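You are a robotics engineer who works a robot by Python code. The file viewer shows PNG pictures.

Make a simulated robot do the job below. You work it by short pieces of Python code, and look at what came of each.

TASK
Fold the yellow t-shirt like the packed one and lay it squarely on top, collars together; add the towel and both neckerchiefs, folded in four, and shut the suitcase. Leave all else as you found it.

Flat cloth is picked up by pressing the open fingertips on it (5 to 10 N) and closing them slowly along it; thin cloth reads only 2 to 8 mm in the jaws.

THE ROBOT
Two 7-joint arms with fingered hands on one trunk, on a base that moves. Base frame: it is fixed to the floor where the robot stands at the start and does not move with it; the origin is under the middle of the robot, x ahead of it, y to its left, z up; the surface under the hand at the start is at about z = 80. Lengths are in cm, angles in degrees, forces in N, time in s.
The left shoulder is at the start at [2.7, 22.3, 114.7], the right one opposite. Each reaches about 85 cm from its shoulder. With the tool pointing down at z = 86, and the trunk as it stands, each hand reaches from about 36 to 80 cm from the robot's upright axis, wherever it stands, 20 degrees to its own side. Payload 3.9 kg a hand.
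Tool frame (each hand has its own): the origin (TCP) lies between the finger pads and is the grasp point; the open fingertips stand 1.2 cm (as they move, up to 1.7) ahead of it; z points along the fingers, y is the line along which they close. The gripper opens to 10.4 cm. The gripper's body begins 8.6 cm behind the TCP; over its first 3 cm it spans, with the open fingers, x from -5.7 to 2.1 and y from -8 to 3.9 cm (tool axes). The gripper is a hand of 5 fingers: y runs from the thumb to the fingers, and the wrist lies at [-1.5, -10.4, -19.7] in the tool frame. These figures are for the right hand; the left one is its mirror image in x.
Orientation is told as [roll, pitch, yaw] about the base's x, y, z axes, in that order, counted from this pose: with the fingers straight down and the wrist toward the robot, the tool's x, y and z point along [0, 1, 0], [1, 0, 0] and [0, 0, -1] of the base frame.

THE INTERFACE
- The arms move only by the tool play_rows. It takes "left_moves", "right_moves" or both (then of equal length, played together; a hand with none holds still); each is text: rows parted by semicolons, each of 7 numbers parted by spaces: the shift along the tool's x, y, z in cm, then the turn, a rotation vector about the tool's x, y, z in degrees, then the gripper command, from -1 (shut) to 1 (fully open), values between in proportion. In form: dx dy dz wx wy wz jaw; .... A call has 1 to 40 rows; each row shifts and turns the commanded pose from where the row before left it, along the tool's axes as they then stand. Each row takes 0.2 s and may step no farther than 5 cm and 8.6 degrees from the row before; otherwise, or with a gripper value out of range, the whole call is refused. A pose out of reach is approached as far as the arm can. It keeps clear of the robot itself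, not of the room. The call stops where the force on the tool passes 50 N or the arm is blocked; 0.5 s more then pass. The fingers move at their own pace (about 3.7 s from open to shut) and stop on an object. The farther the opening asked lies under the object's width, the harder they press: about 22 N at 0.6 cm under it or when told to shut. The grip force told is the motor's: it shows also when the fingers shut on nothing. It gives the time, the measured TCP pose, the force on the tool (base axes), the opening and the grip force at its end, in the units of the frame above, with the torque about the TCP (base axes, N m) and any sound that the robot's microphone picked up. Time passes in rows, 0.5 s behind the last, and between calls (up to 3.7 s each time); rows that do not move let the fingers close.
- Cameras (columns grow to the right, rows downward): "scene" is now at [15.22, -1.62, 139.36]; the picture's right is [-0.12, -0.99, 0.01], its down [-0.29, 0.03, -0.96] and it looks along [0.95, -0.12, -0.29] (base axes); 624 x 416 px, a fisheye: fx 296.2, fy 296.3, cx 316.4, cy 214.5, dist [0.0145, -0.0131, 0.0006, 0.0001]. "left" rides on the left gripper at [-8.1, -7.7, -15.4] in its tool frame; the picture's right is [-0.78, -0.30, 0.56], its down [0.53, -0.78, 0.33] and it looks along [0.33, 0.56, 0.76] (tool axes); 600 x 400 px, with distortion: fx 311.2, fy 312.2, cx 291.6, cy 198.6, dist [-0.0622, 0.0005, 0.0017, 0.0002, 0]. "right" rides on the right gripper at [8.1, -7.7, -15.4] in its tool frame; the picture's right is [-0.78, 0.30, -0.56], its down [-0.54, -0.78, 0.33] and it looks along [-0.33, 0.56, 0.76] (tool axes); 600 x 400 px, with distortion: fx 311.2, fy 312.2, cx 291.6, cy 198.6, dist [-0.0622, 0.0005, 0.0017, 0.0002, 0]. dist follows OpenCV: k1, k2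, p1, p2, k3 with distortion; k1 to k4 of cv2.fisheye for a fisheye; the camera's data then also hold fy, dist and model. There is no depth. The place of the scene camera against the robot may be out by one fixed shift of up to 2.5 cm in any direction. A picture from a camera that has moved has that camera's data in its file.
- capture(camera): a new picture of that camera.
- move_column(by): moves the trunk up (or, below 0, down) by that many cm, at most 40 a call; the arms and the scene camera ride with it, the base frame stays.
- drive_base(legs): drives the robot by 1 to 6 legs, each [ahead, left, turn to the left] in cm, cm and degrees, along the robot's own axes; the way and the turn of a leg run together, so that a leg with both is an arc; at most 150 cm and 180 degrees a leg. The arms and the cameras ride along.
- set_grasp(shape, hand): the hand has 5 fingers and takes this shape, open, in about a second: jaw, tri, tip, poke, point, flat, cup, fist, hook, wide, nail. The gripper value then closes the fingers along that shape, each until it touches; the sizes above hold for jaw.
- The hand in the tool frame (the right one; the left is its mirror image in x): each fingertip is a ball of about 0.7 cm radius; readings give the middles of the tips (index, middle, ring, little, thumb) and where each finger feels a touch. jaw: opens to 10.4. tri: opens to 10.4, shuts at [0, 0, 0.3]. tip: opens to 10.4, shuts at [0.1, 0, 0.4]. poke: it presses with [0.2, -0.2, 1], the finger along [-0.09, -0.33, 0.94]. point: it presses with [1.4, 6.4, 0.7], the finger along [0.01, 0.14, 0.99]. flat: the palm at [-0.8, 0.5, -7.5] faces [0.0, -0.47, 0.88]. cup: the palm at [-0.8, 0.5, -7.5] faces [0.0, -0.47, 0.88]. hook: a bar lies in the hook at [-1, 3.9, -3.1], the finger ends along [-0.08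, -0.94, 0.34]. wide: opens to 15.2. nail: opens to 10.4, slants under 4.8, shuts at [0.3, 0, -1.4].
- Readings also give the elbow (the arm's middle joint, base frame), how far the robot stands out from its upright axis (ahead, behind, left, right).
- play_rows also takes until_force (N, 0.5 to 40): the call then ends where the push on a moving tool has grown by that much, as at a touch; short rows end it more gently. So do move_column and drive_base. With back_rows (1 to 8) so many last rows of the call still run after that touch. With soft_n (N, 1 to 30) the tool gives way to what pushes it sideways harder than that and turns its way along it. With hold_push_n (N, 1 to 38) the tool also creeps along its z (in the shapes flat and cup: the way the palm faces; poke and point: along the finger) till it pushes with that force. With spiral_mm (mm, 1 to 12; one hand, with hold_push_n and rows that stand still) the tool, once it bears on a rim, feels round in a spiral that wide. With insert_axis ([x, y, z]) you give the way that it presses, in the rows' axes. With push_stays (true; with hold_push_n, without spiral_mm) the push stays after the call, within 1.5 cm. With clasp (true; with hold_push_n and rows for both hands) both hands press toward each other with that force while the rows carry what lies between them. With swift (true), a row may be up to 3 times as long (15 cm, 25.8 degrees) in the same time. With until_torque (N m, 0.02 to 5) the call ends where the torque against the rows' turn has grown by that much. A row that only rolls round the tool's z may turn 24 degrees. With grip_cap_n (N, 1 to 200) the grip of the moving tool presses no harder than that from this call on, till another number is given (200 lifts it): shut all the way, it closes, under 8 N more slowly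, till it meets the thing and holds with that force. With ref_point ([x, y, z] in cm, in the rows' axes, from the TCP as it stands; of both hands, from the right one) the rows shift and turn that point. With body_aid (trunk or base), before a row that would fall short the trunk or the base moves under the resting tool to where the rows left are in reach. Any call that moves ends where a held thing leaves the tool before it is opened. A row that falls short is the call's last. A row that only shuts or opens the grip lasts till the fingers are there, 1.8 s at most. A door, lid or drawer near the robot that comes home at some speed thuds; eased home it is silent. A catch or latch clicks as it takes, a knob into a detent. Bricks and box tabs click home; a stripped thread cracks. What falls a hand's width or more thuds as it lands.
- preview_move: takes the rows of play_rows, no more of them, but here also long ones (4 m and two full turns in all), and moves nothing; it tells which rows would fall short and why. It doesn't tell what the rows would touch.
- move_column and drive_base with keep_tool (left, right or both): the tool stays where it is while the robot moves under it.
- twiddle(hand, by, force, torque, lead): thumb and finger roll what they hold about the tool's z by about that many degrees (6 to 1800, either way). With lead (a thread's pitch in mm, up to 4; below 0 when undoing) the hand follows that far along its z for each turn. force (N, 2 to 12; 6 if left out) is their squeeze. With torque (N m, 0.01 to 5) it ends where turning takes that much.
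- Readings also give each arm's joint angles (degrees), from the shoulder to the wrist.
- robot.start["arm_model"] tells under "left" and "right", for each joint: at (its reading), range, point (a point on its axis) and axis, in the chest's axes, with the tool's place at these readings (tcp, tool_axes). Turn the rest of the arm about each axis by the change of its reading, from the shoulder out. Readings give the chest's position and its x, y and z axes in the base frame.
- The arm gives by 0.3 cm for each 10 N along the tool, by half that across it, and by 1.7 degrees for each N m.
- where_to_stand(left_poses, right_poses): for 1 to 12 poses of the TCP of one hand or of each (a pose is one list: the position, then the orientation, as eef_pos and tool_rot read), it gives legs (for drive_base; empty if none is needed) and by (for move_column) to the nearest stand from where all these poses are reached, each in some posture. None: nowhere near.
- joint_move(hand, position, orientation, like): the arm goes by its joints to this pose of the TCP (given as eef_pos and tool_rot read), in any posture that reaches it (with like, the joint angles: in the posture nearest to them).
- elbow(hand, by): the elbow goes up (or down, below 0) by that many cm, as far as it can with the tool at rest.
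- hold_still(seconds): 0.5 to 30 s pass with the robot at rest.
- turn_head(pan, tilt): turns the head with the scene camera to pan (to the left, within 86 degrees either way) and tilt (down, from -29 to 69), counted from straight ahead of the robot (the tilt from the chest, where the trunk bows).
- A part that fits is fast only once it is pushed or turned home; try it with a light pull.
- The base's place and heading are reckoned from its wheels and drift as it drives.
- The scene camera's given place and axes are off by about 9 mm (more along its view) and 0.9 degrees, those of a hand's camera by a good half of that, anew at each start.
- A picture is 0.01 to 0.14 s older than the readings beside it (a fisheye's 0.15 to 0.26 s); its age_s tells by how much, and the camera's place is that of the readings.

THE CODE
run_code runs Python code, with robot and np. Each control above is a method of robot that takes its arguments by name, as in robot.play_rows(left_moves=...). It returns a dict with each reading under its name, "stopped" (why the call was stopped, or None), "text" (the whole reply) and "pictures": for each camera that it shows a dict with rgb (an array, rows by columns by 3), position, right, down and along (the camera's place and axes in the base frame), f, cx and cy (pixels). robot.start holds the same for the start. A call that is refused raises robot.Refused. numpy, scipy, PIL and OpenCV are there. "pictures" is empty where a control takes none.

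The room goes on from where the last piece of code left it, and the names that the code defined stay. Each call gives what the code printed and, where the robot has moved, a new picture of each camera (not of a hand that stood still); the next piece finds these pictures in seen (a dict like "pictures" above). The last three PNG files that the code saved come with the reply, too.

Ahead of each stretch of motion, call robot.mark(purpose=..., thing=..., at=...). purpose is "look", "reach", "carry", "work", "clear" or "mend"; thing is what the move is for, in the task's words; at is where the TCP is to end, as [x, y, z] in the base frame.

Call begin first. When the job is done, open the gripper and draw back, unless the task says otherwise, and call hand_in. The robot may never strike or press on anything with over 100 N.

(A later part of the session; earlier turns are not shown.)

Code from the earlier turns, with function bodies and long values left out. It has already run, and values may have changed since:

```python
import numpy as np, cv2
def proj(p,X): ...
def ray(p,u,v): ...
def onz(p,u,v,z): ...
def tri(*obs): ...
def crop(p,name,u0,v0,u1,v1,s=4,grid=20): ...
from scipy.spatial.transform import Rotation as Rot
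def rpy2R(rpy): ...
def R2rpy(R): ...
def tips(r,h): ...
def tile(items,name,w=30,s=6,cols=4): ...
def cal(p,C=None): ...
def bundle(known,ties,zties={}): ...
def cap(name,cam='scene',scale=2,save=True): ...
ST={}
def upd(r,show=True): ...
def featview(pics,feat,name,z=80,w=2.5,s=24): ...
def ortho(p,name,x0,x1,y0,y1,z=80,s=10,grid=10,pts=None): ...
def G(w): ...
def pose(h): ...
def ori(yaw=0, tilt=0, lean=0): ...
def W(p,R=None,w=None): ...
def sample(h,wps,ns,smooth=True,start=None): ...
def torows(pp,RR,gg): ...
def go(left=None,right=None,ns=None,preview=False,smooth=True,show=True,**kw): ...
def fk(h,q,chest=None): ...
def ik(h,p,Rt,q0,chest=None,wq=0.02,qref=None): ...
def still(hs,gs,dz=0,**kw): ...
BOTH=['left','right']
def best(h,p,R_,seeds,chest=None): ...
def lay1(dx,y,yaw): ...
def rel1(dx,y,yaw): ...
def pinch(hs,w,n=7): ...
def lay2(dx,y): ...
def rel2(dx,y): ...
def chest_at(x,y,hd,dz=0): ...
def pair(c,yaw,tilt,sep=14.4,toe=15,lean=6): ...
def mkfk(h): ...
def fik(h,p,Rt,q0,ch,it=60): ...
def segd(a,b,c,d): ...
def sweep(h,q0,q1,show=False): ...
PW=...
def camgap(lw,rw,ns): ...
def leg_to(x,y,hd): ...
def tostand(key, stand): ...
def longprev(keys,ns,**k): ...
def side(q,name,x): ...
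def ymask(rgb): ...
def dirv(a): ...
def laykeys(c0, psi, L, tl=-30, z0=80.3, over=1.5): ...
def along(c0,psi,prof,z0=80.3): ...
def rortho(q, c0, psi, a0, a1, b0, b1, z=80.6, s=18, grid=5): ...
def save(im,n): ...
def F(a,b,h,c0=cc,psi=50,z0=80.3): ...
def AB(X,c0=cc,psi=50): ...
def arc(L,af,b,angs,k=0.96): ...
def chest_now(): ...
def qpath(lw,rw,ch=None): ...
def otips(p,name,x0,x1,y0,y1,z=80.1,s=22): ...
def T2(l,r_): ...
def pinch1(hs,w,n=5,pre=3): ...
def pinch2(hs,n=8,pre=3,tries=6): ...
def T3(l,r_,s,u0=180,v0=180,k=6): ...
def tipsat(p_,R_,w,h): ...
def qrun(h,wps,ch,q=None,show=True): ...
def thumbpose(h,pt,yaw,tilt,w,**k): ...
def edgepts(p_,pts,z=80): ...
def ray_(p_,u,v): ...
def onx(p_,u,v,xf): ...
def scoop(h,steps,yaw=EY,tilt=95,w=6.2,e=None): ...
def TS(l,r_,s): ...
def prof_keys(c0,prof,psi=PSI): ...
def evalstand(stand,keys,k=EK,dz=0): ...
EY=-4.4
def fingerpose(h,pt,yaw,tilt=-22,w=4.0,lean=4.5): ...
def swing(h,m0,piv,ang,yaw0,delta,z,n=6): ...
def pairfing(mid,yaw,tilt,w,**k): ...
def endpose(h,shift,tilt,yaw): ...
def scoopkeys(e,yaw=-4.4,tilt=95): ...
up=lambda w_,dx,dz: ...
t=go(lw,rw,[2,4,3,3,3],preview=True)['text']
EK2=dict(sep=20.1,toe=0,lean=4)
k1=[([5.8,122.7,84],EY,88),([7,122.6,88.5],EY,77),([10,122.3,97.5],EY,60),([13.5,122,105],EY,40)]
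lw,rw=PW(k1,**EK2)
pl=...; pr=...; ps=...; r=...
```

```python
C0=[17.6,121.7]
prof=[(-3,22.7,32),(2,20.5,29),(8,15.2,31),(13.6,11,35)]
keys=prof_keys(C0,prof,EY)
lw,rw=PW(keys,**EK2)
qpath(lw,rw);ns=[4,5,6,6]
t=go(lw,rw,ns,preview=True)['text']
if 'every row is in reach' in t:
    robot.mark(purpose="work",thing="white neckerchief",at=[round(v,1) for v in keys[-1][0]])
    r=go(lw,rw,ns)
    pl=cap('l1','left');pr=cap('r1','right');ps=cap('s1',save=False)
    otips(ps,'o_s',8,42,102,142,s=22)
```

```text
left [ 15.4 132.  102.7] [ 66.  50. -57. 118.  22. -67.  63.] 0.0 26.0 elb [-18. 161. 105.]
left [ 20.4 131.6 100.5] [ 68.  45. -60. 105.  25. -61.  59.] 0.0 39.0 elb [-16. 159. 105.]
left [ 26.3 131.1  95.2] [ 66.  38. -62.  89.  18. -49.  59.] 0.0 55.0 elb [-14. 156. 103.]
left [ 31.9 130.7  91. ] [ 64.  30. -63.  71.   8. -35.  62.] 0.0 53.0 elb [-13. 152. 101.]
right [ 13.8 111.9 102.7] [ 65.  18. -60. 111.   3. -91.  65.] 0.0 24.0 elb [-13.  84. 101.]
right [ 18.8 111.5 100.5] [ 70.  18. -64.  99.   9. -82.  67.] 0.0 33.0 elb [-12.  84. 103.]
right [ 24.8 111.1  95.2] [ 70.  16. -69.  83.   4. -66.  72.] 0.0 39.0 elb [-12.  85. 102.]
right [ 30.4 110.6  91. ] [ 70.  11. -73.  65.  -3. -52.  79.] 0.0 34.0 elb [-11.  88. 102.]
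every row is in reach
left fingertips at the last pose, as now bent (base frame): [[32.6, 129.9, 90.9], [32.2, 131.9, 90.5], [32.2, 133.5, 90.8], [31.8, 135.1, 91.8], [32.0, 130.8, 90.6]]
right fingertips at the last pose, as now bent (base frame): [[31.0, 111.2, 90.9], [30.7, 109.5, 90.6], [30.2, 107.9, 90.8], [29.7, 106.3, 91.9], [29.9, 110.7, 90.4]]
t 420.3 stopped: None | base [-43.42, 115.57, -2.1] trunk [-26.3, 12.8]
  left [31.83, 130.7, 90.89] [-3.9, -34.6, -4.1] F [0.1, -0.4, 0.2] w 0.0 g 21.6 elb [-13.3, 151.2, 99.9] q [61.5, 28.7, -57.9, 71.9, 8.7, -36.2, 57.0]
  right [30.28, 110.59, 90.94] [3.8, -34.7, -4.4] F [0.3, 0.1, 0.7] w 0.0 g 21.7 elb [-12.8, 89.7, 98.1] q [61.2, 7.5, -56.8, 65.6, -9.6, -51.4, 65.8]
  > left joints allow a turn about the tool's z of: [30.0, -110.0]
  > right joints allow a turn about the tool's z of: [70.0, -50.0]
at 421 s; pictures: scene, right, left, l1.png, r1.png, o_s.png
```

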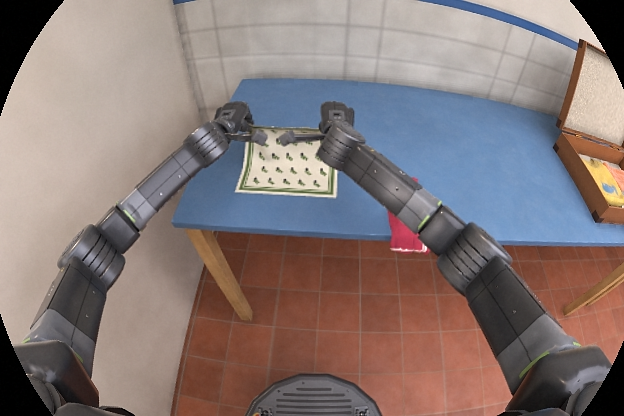

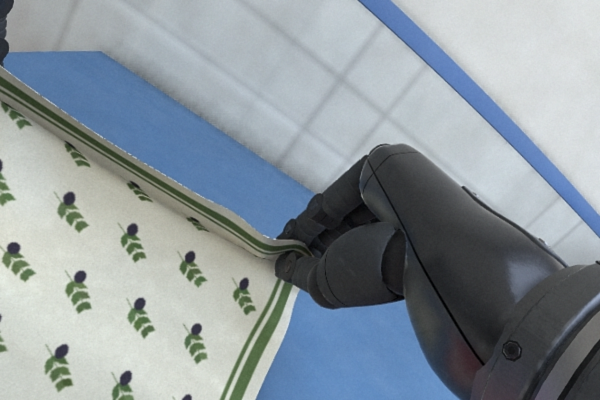

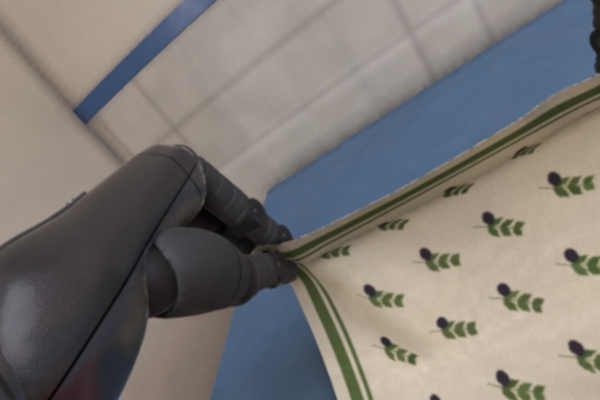

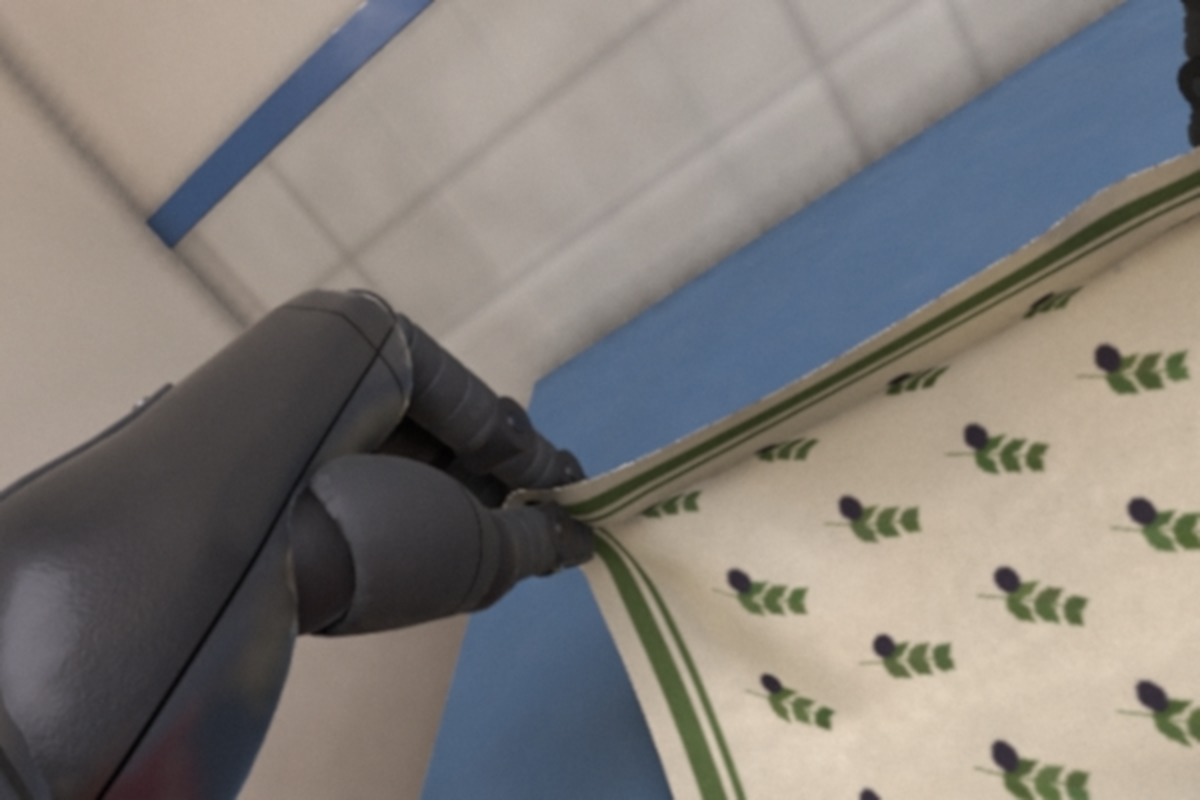

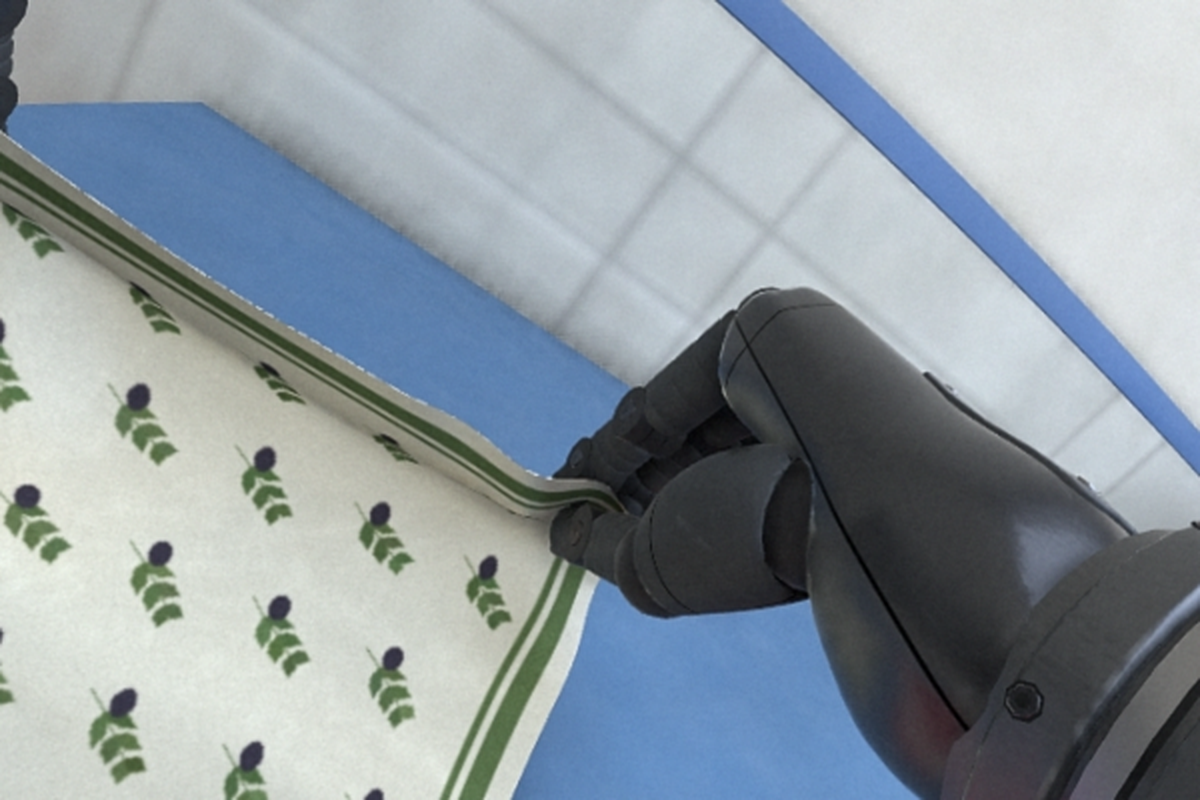

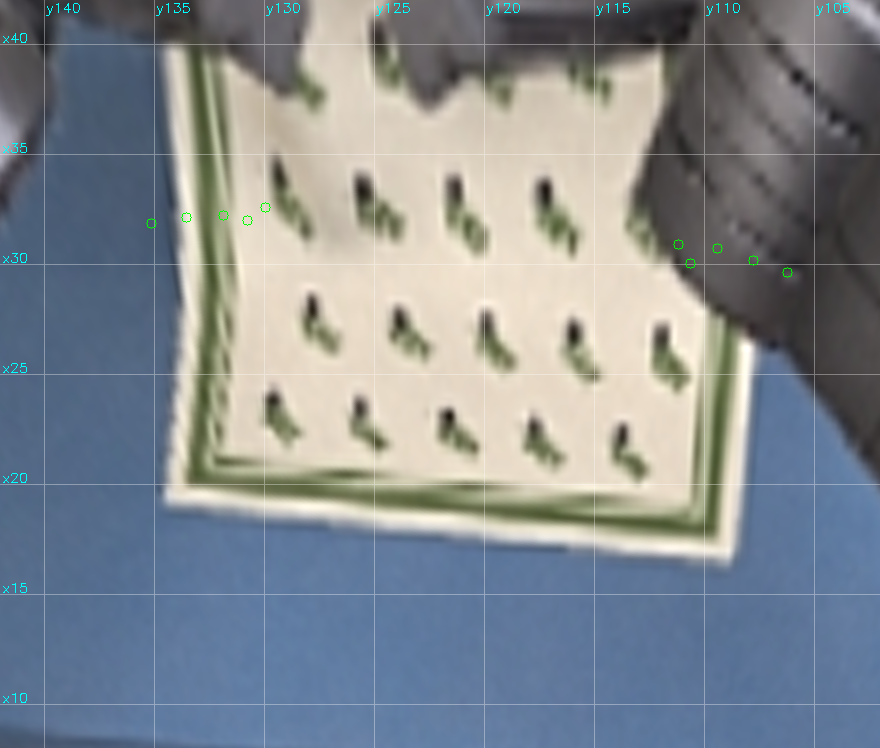

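```python
keys=[([26,121.1,87.9],-4,41),([20.6,121.5,82.5],-3.8,45)]
lw,rw=PW(keys,**EK2)
robot.mark(purpose="work",thing="white neckerchief",at=[20.6,121.5,82.5])
r=go(lw,rw,[6,7])
pl=cap('l1','left');pr=cap('r1','right');ps=cap('s1',save=False)
otips(ps,'o_s',8,42,102,142,s=22)
```

```text
t 423.9 stopped: None | base [-43.42, 115.57, -2.1] trunk [-26.3, 12.8]
  left [21.3, 131.57, 82.5] [-3.6, -45.0, -4.5] F [0.2, -0.7, 0.3] w 0.0 g 21.5 elb [-24.2, 153.8, 90.4] q [31.9, 32.7, -45.2, 90.5, -32.4, -32.4, 79.3]
  right [20.02, 111.5, 82.49] [3.9, -44.9, -3.8] F [0.4, -0.1, 1.4] w 0.0 g 22.5 elb [-20.7, 86.6, 89.7] q [40.9, 13.5, -61.1, 82.8, -40.2, -54.2, 84.6]
  > left joints allow a turn about the tool's z of: [310.0, -190.0]
  > right joints allow a turn about the tool's z of: [70.0, -340.0]
at 424 s; pictures: scene, right, left, l1.png, r1.png, o_s.png
```

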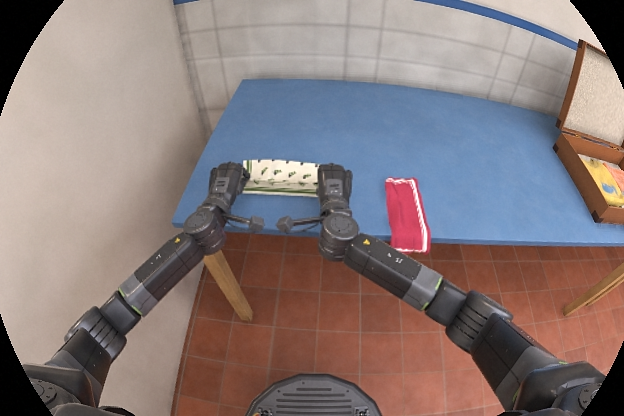

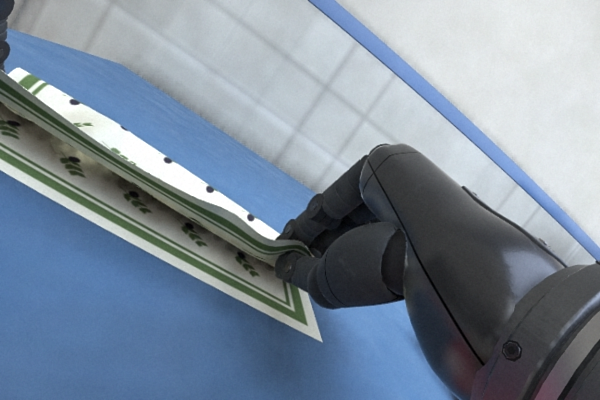

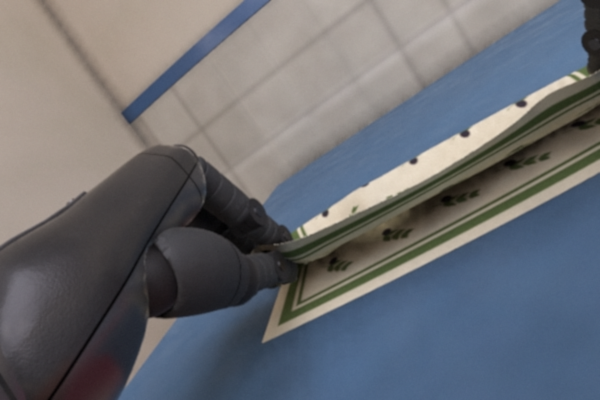

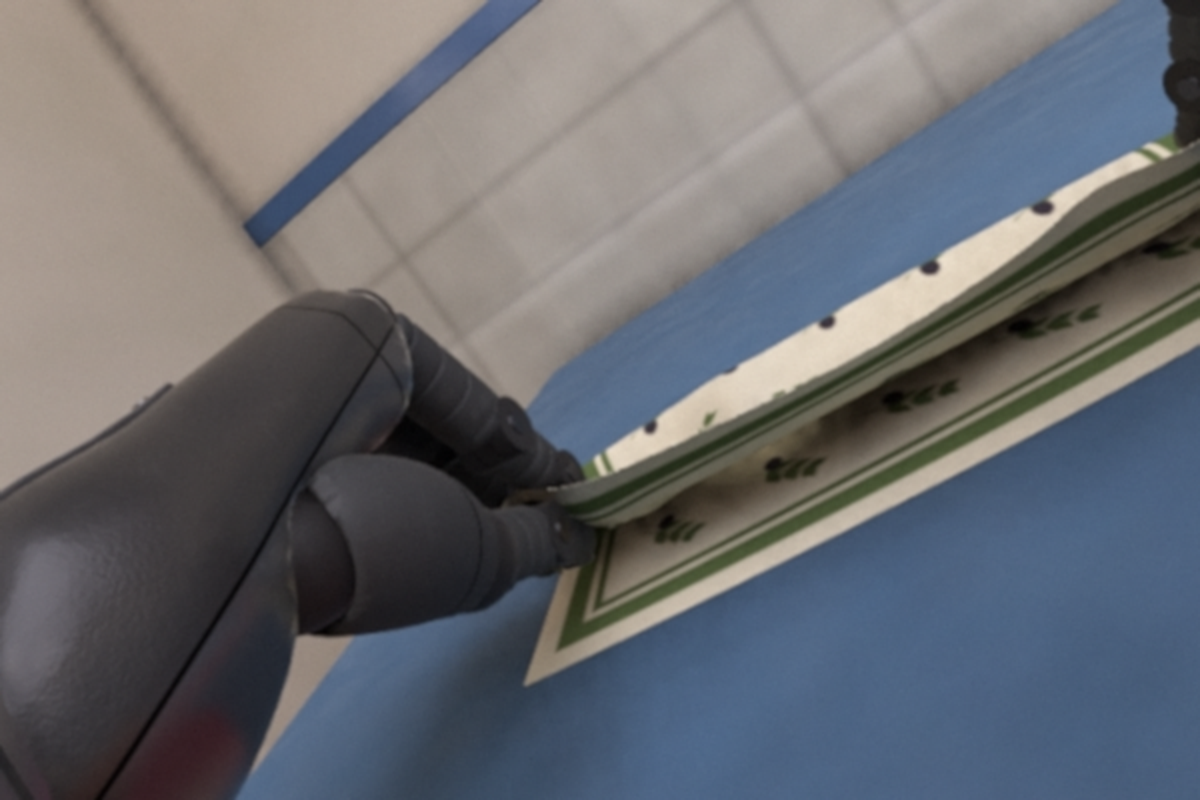

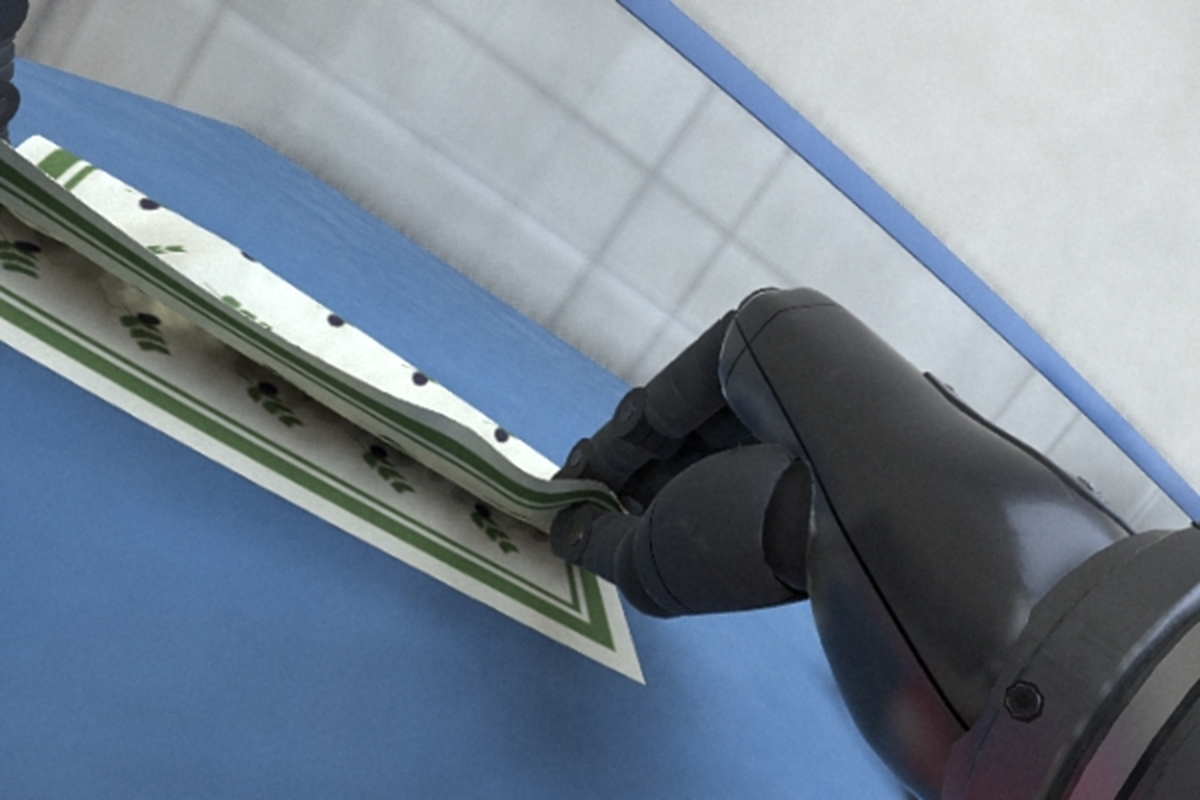

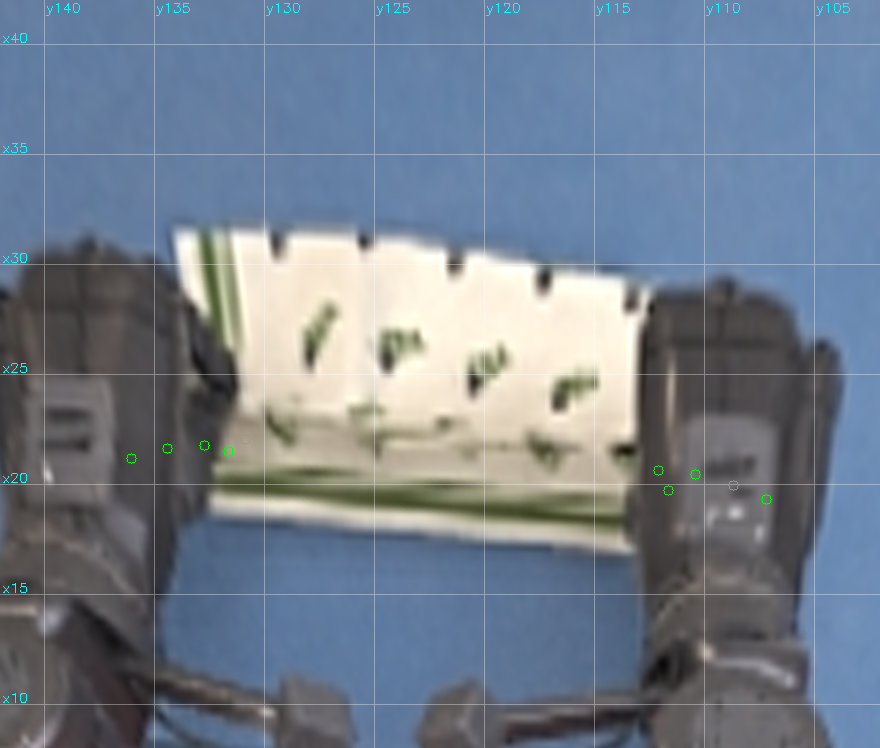

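```python
robot.mark(purpose="clear",thing="white neckerchief",at=[13,120,90])
keys=[([20.6,121.5,83.1],-3.8,45),([16,121.8,83.4],-3.8,45)]
lw,rw=PW(keys,w=[2.4,2.8],**EK2)
lw+=[W([13.5,131,88],ori(-3,32),4.2),W([13,126,92],ori(0,12),6.2)]
rw+=[W([11.5,107,87],ori(-4,48),4.2),W([6,95,88],ori(-4,55),6.2)]
gp=camgap(lw,rw,[5,5,4,6]);print(gp);qpath(lw,rw)
if gp.min()>5:
    r=go(lw,rw,[5,5,4,6])
    pl=cap('l1','left');pr=cap('r1','right',save=False);ps=cap('s1',save=False)
    otips(ps,'o_s',8,42,102,142,s=22);otips(pl,'o_l',8,42,102,142,s=22)
```

```text
[ 6.2  6.1  6.1  6.1  6.1  6.1  6.1  6.1  6.1  6.1  6.1  6.   6.8  8.1
  9.6 11.9 14.2 16.6 19.  21.4 23.9]
left [ 21.3 131.5  83.1] [ 33.  33. -46.  91. -32. -34.  80.] 0.0 53.0 elb [-24. 154.  91.]
left [ 16.7 131.8  83.4] [ 27.  38. -46. 102. -33. -39.  81.] 0.0 42.0 elb [-27. 156.  91.]
left [ 13.5 131.   88. ] [ 38.  41. -51. 115.  -6. -63.  64.] 0.0 29.0 elb [-23. 158.  94.]
left [ 13. 126.  92.] [ 62.  33. -60. 109.  23. -86.  62.] 0.0 29.0 elb [-14. 154. 100.]
right [ 19.9 111.5  83.1] [ 43.  15. -64.  84. -38. -56.  86.] 0.0 38.0 elb [-20.  86.  90.]
right [ 15.3 111.8  83.4] [ 39.  18. -66.  94. -39. -63.  84.] 0.0 41.0 elb [-22.  84.  89.]
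right [ 11.5 107.   87. ] [ 35.  25. -63. 108. -42. -69.  78.] 0.0 36.0 elb [-25.  81.  89.]
right [ 6. 95. 88.] [ 22.  48. -57. 121. -53. -62.  93.] 0.0 23.0 elb [-33.  70.  93.]
t 429.2 stopped: None | base [-43.42, 115.57, -2.1] trunk [-26.3, 12.8]
  left [12.98, 125.97, 92.05] [-0.2, -12.2, 0.1] F [0.2, 0.2, 0.2] w 5.94 g 0.1 elb [-15.6, 151.1, 96.4] q [53.0, 28.1, -48.4, 109.5, 17.6, -89.0, 52.6]
  right [6.0, 94.97, 87.96] [0.7, -55.0, -4.4] F [0.3, -0.4, 1.7] w 6.14 g 0.0 elb [-32.9, 69.7, 93.2] q [23.3, 48.1, -58.6, 121.5, -52.4, -63.1, 93.4]
  > left joints allow a turn about the tool's z of: [220.0, -40.0]
  > right joints allow a turn about the tool's z of: [130.0, -120.0]
at 429 s; pictures: scene, right, left, l1.png, o_s.png, o_l.png
```

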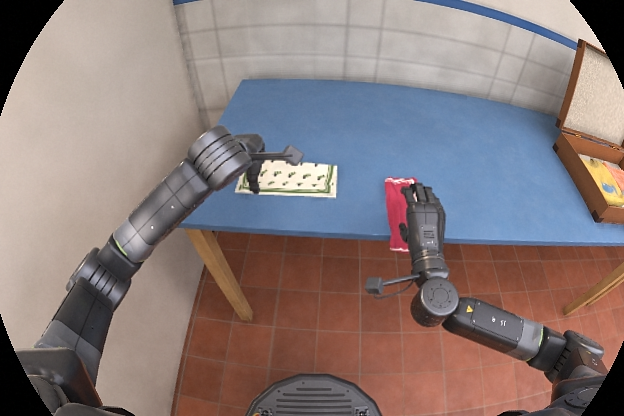

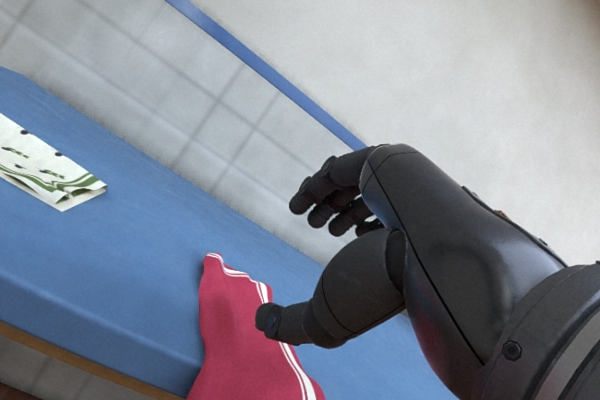

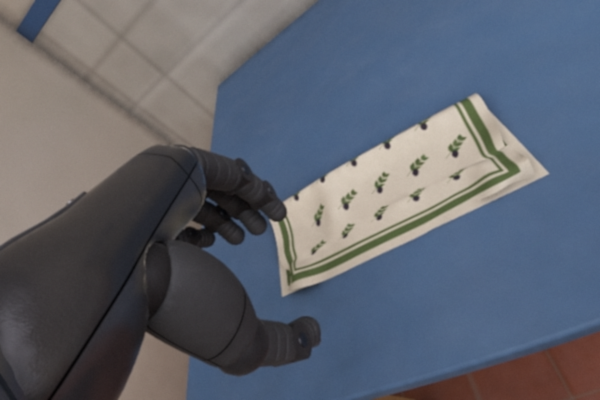

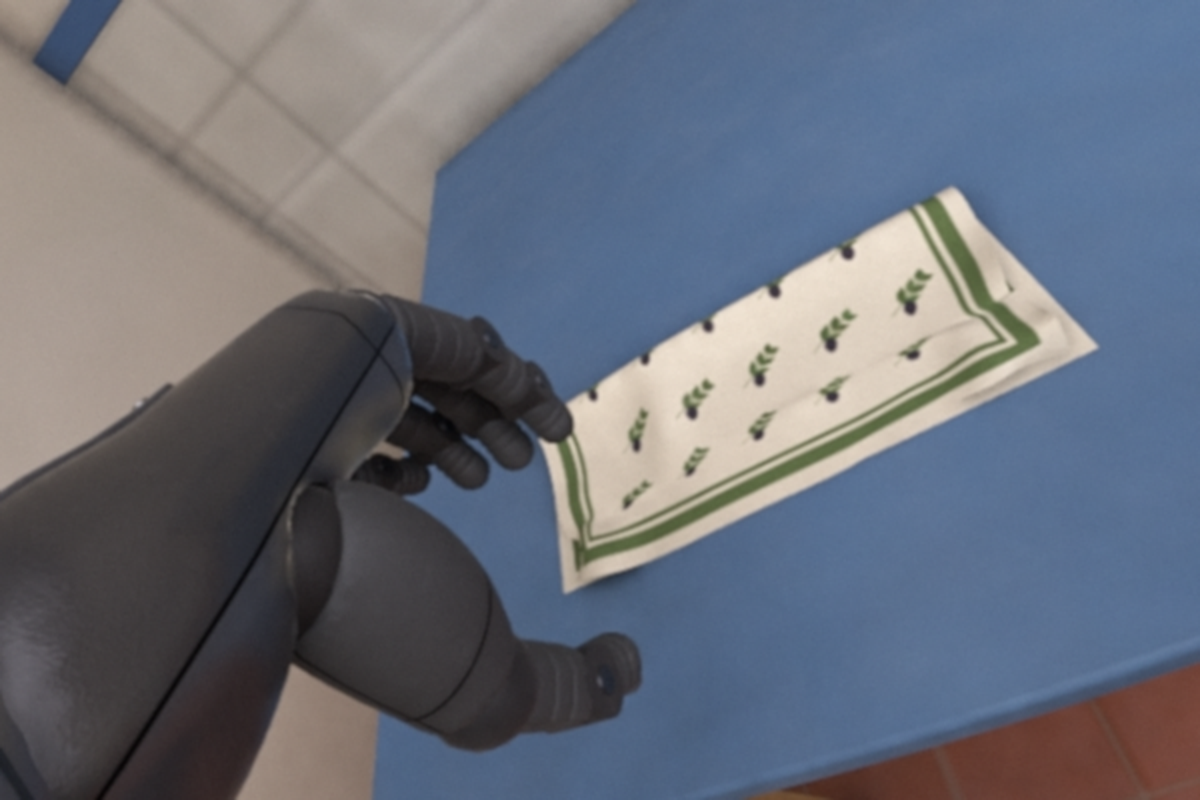

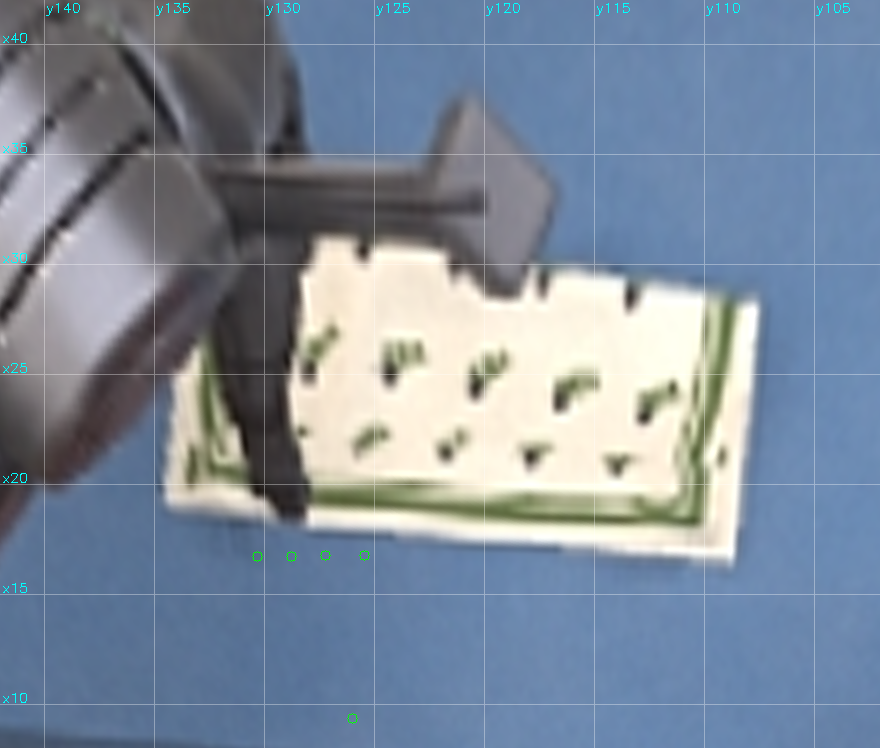

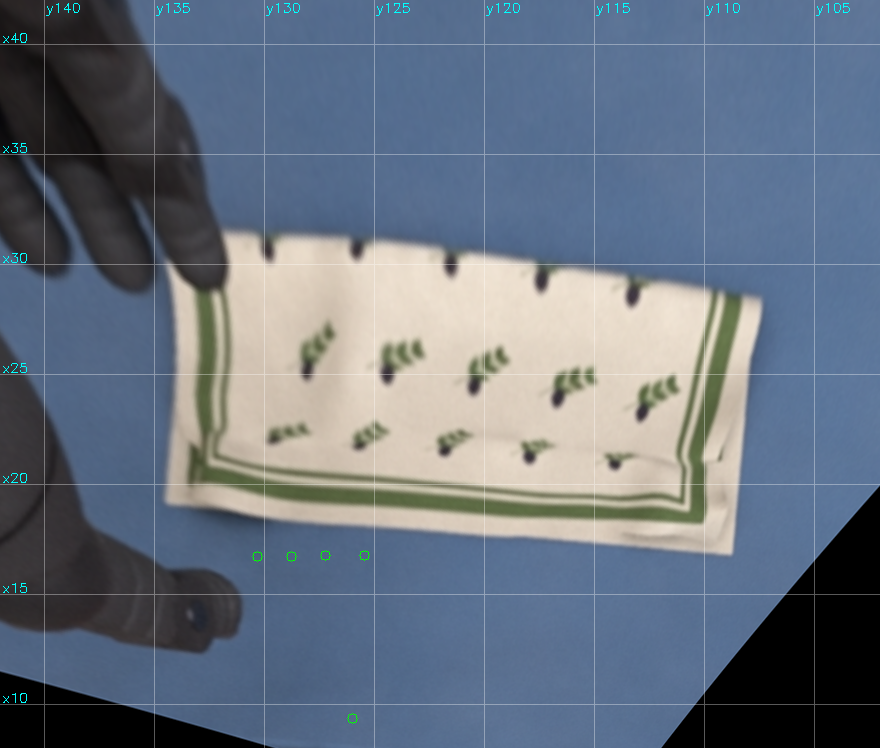

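```python
def swing2(h,m0,piv,ang,yaw0,delta,z,n=6,w=6.2,tilt=-18):
    out=[]
    for k in range(0,n+1):
        f=k/n;Rz=Rot.from_euler('z',ang*f,degrees=True).as_matrix()[:2,:2]
        m=np.array(piv)+f*np.array(delta)+Rz@(np.array(m0)-piv)
        out.append(fingerpose(h,[m[0],m[1],z],yaw0+ang*f,tilt,w))
    return out
m0=[23.0,115.4]
sw=swing2('left',m0,[24.5,130.1],-88.4,10,[1.2,-0.5],80.85)
app=[fingerpose('left',[22,117,85],8,-12,6.2),sw[0]]
qpath(app+sw[1:],None)
t=go(app+sw[1:],None,[6,4]+[3]*6,preview=True)['text']
if 'every row is in reach' in t:
    robot.mark(purpose="work",thing="white neckerchief",at=[round(v,1) for v in sw[-1][0]])
    r=go(app,None,[6,4])
    print(tips(ST,'left').round(2).tolist())
```

```text
left [ 18.6 115.4  86.3] [ 73.   8. -65.  63.  42. -83.  60.] 0.0 31.0 elb [ -8. 140. 104.]
left [ 19.8 113.8  82.6] [ 77.   1. -74.  44.  54. -74.  57.] 0.0 24.0 elb [ -8. 135. 106.]
left [ 16.  115.4  82.6] [ 78.  11. -81.  62.  62. -72.  51.] 0.0 34.0 elb [ -8. 141. 106.]
left [ 12.8 118.   82.6] [ 78.  20. -84.  73.  67. -69.  40.] 0.0 43.0 elb [ -9. 146. 107.]
left [ 10.3 121.4  82.6] [ 79.  27. -86.  81.  74. -66.  24.] 0.0 49.0 elb [-10. 150. 107.]
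left [  8.9 125.4  82.6] [ 79.  33. -86.  84.  81. -65.   5.] 0.0 50.0 elb [-11. 153. 108.]
left [  8.5 129.6  82.6] [ 79.  37. -86.  82.  89. -67. -17.] 0.0 48.0 elb [-12. 155. 108.]
left [  9.2 133.8  82.6] [ 80.  39. -86.  77.  96. -71. -40.] 0.0 44.0 elb [-13. 156. 108.]
every row is in reach
left fingertips at the last pose, as now bent (base frame): [[9.4, 130.4, 81.0], [11.0, 130.8, 80.9], [12.7, 131.0, 81.2], [14.4, 130.8, 82.1], [8.5, 137.6, 83.5]]
t 432.4 stopped: None | base [-43.42, 115.57, -2.1] trunk [-26.3, 12.8]
  left [19.85, 113.86, 82.49] [-4.3, 18.0, 10.3] F [-0.3, 0.4, 0.7] w 5.98 g 0.0 elb [-9.3, 133.7, 102.2] q [68.9, -2.8, -50.9, 45.0, 32.4, -81.6, 50.3]
  right [6.03, 94.91, 87.91] [0.7, -55.0, -4.4] F [0.2, -0.4, 1.8] w 6.14 g 0.1 elb [-32.9, 69.7, 93.2] q [23.3, 48.1, -58.5, 121.6, -52.3, -63.1, 93.3]
  > left joints allow a turn about the tool's z of: [60.0, -20.0]
[[23.38, 113.91, 80.97], [23.02, 115.63, 80.84], [22.82, 117.19, 81.07], [23.15, 118.94, 82.05], [16.23, 113.18, 83.41]]
at 432 s; pictures: scene, left
```

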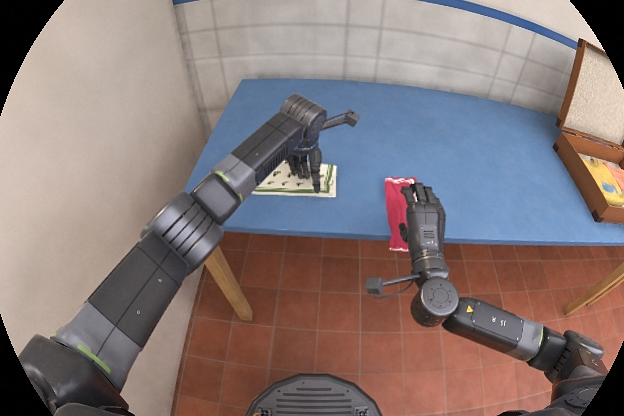

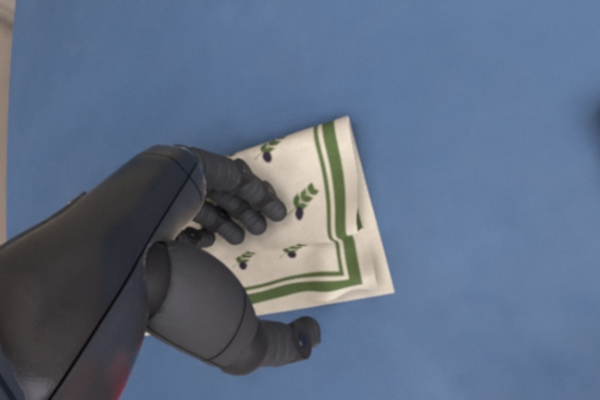

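```python
low=lambda w_,dz=-0.25:W(w_[0]+[0,0,dz],w_[1],w_[2])
r=go([low(w_) for w_ in sw[:4]],None,[2,3,3,3])
print(tips(ST,'left').round(2).tolist())
pl=cap('l1','left');ps=cap('s1',save=False)
otips(ps,'o_s',-3,40,102,145,s=18)
```

```text
t 434.9 stopped: None | base [-43.42, 115.57, -2.1] trunk [-26.3, 12.8]
  left [10.39, 121.37, 82.47] [-4.6, 17.6, -34.5] F [0.5, -0.5, 4.6] w 6.03 g 0.0 elb [-12.7, 146.6, 97.8] q [58.7, 20.0, -52.5, 80.7, 52.4, -84.9, 14.3]
  right [5.99, 94.96, 87.93] [0.7, -55.0, -4.4] F [0.3, -0.2, 1.8] w 6.14 g 0.1 elb [-32.9, 69.7, 93.2] q [23.2, 48.1, -58.6, 121.4, -52.4, -63.0, 93.5]
  > left joints allow a turn about the tool's z of: [70.0, -120.0]
[[12.94, 118.91, 80.98], [13.89, 120.38, 80.84], [14.85, 121.64, 81.06], [16.31, 122.65, 82.03], [7.27, 123.49, 83.35]]
at 435 s; pictures: scene, left, l1.png, o_s.png
```

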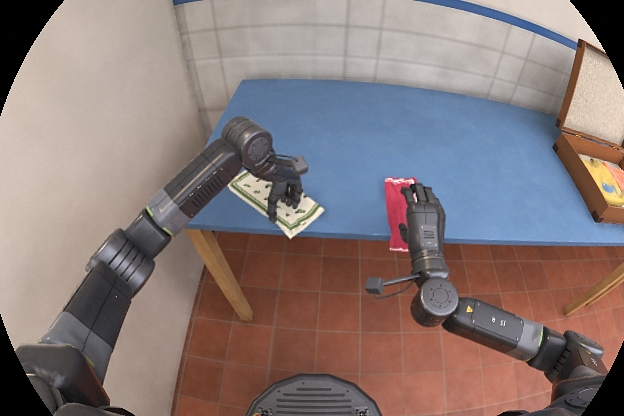

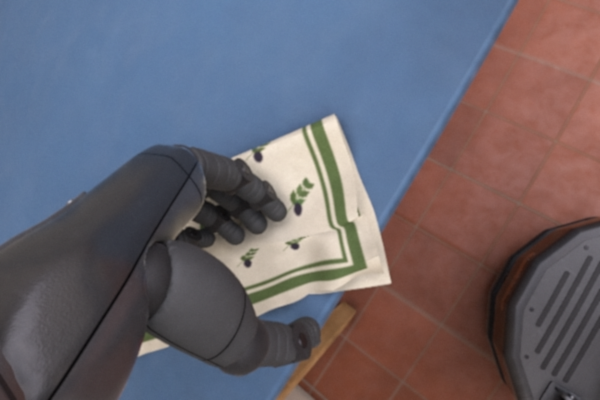

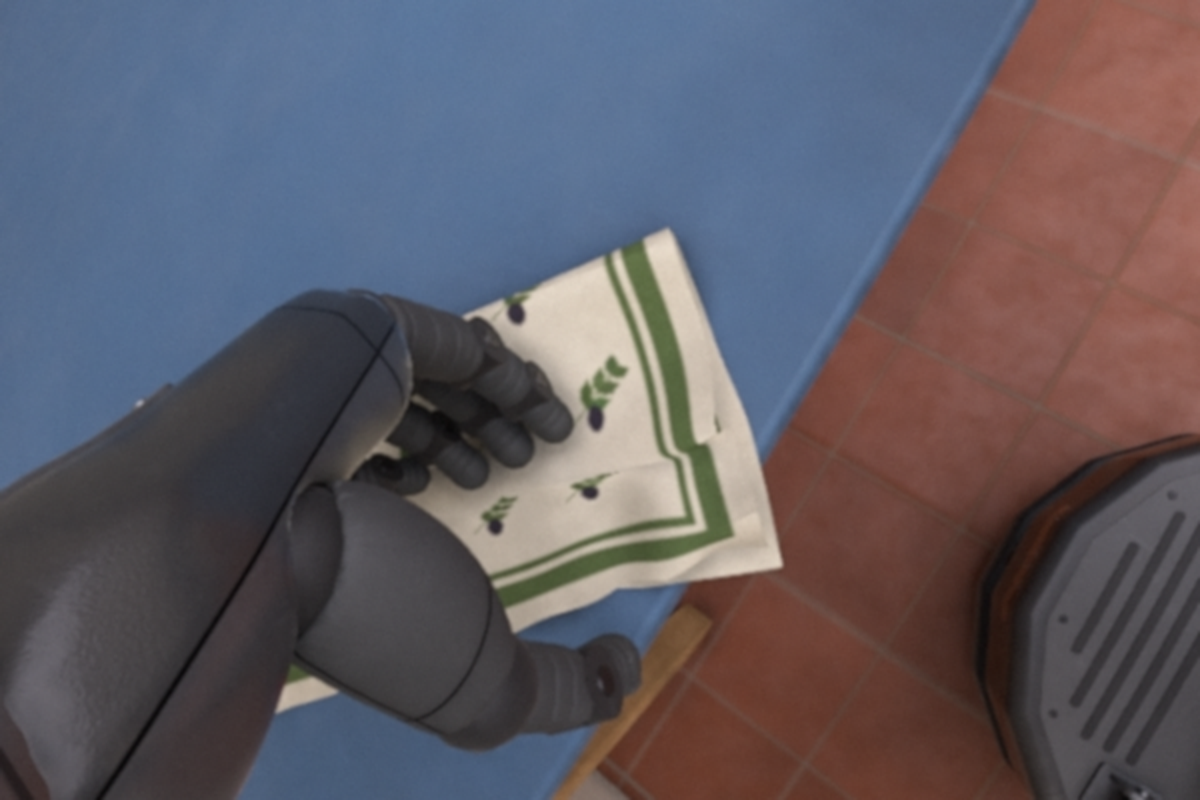

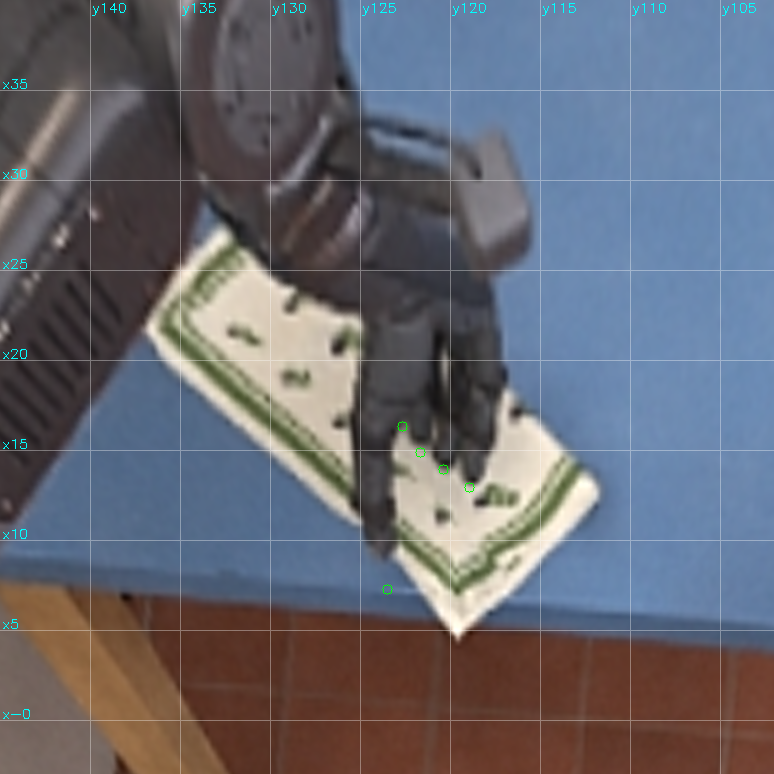

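```python
p1,R1=pose('left')
sw=swing2('left',m0,[24.5,130.1],-88.4,10,[1.2,-0.5],80.85)
Rz=lambda a:Rot.from_euler('z',a,degrees=True).as_matrix()
rest=[W([w_[0][0],w_[0][1]+0.25*i,p1[2]-0.03],Rz(-1.3*i)@w_[1]) for i,w_ in enumerate(sw[4:],1)]
r=go(rest,None,[3,3,3])
print(tips(ST,'left').round(2).tolist())
p1,R1=pose('left')
robot.mark(purpose="reach",thing="white neckerchief",at=[6,131,88])
lw=[W(p1+[0,0,3],R1),W([9,133,89],ori(-35,10,0)),W([7,131.5,88],ori(-4.4,50,0))]
qpath(lw,None)
r=go(lw,None,[3,7,7],show=False)
pl=cap('l1','left');ps=cap('s1',save=False)
otips(ps,'o_s',-3,35,82,145,s=15)
```

```text
t 437.2 stopped: None | base [-43.42, 115.57, -2.1] trunk [-26.3, 12.8]
  left [9.17, 134.72, 82.51] [-4.7, 18.0, -82.5] F [-0.2, -1.0, 4.0] w 6.05 g 0.0 elb [-14.6, 153.5, 100.1] q [59.9, 32.9, -50.4, 75.9, 75.0, -90.7, -46.6]
  right [6.0, 94.97, 87.94] [0.7, -55.0, -4.3] F [0.1, -0.2, 1.9] w 6.14 g 0.0 elb [-32.9, 69.7, 93.2] q [23.2, 48.1, -58.6, 121.4, -52.4, -63.0, 93.5]
  > left joints allow a turn about the tool's z of: [70.0, -220.0]
[[9.05, 131.19, 81.0], [10.78, 131.47, 80.85], [12.35, 131.59, 81.07], [14.09, 131.18, 82.04], [8.65, 138.45, 83.42]]
left [  9.2 134.7  85.5] [ 73.  38. -70.  77.  89. -83. -43.] 0.0 32.0 elb [-13. 156. 106.]
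left [  9. 133.  89.] [ 60.  58. -63. 111.  59. -49.  20.] 0.0 33.0 elb [-22. 164. 105.]
left [  7.  131.5  88. ] [ 15.  43. -45. 124. -43. -53.  79.] 0.0 20.0 elb [-32. 159.  91.]
at 442 s; pictures: scene, left, l1.png, o_s.png
```

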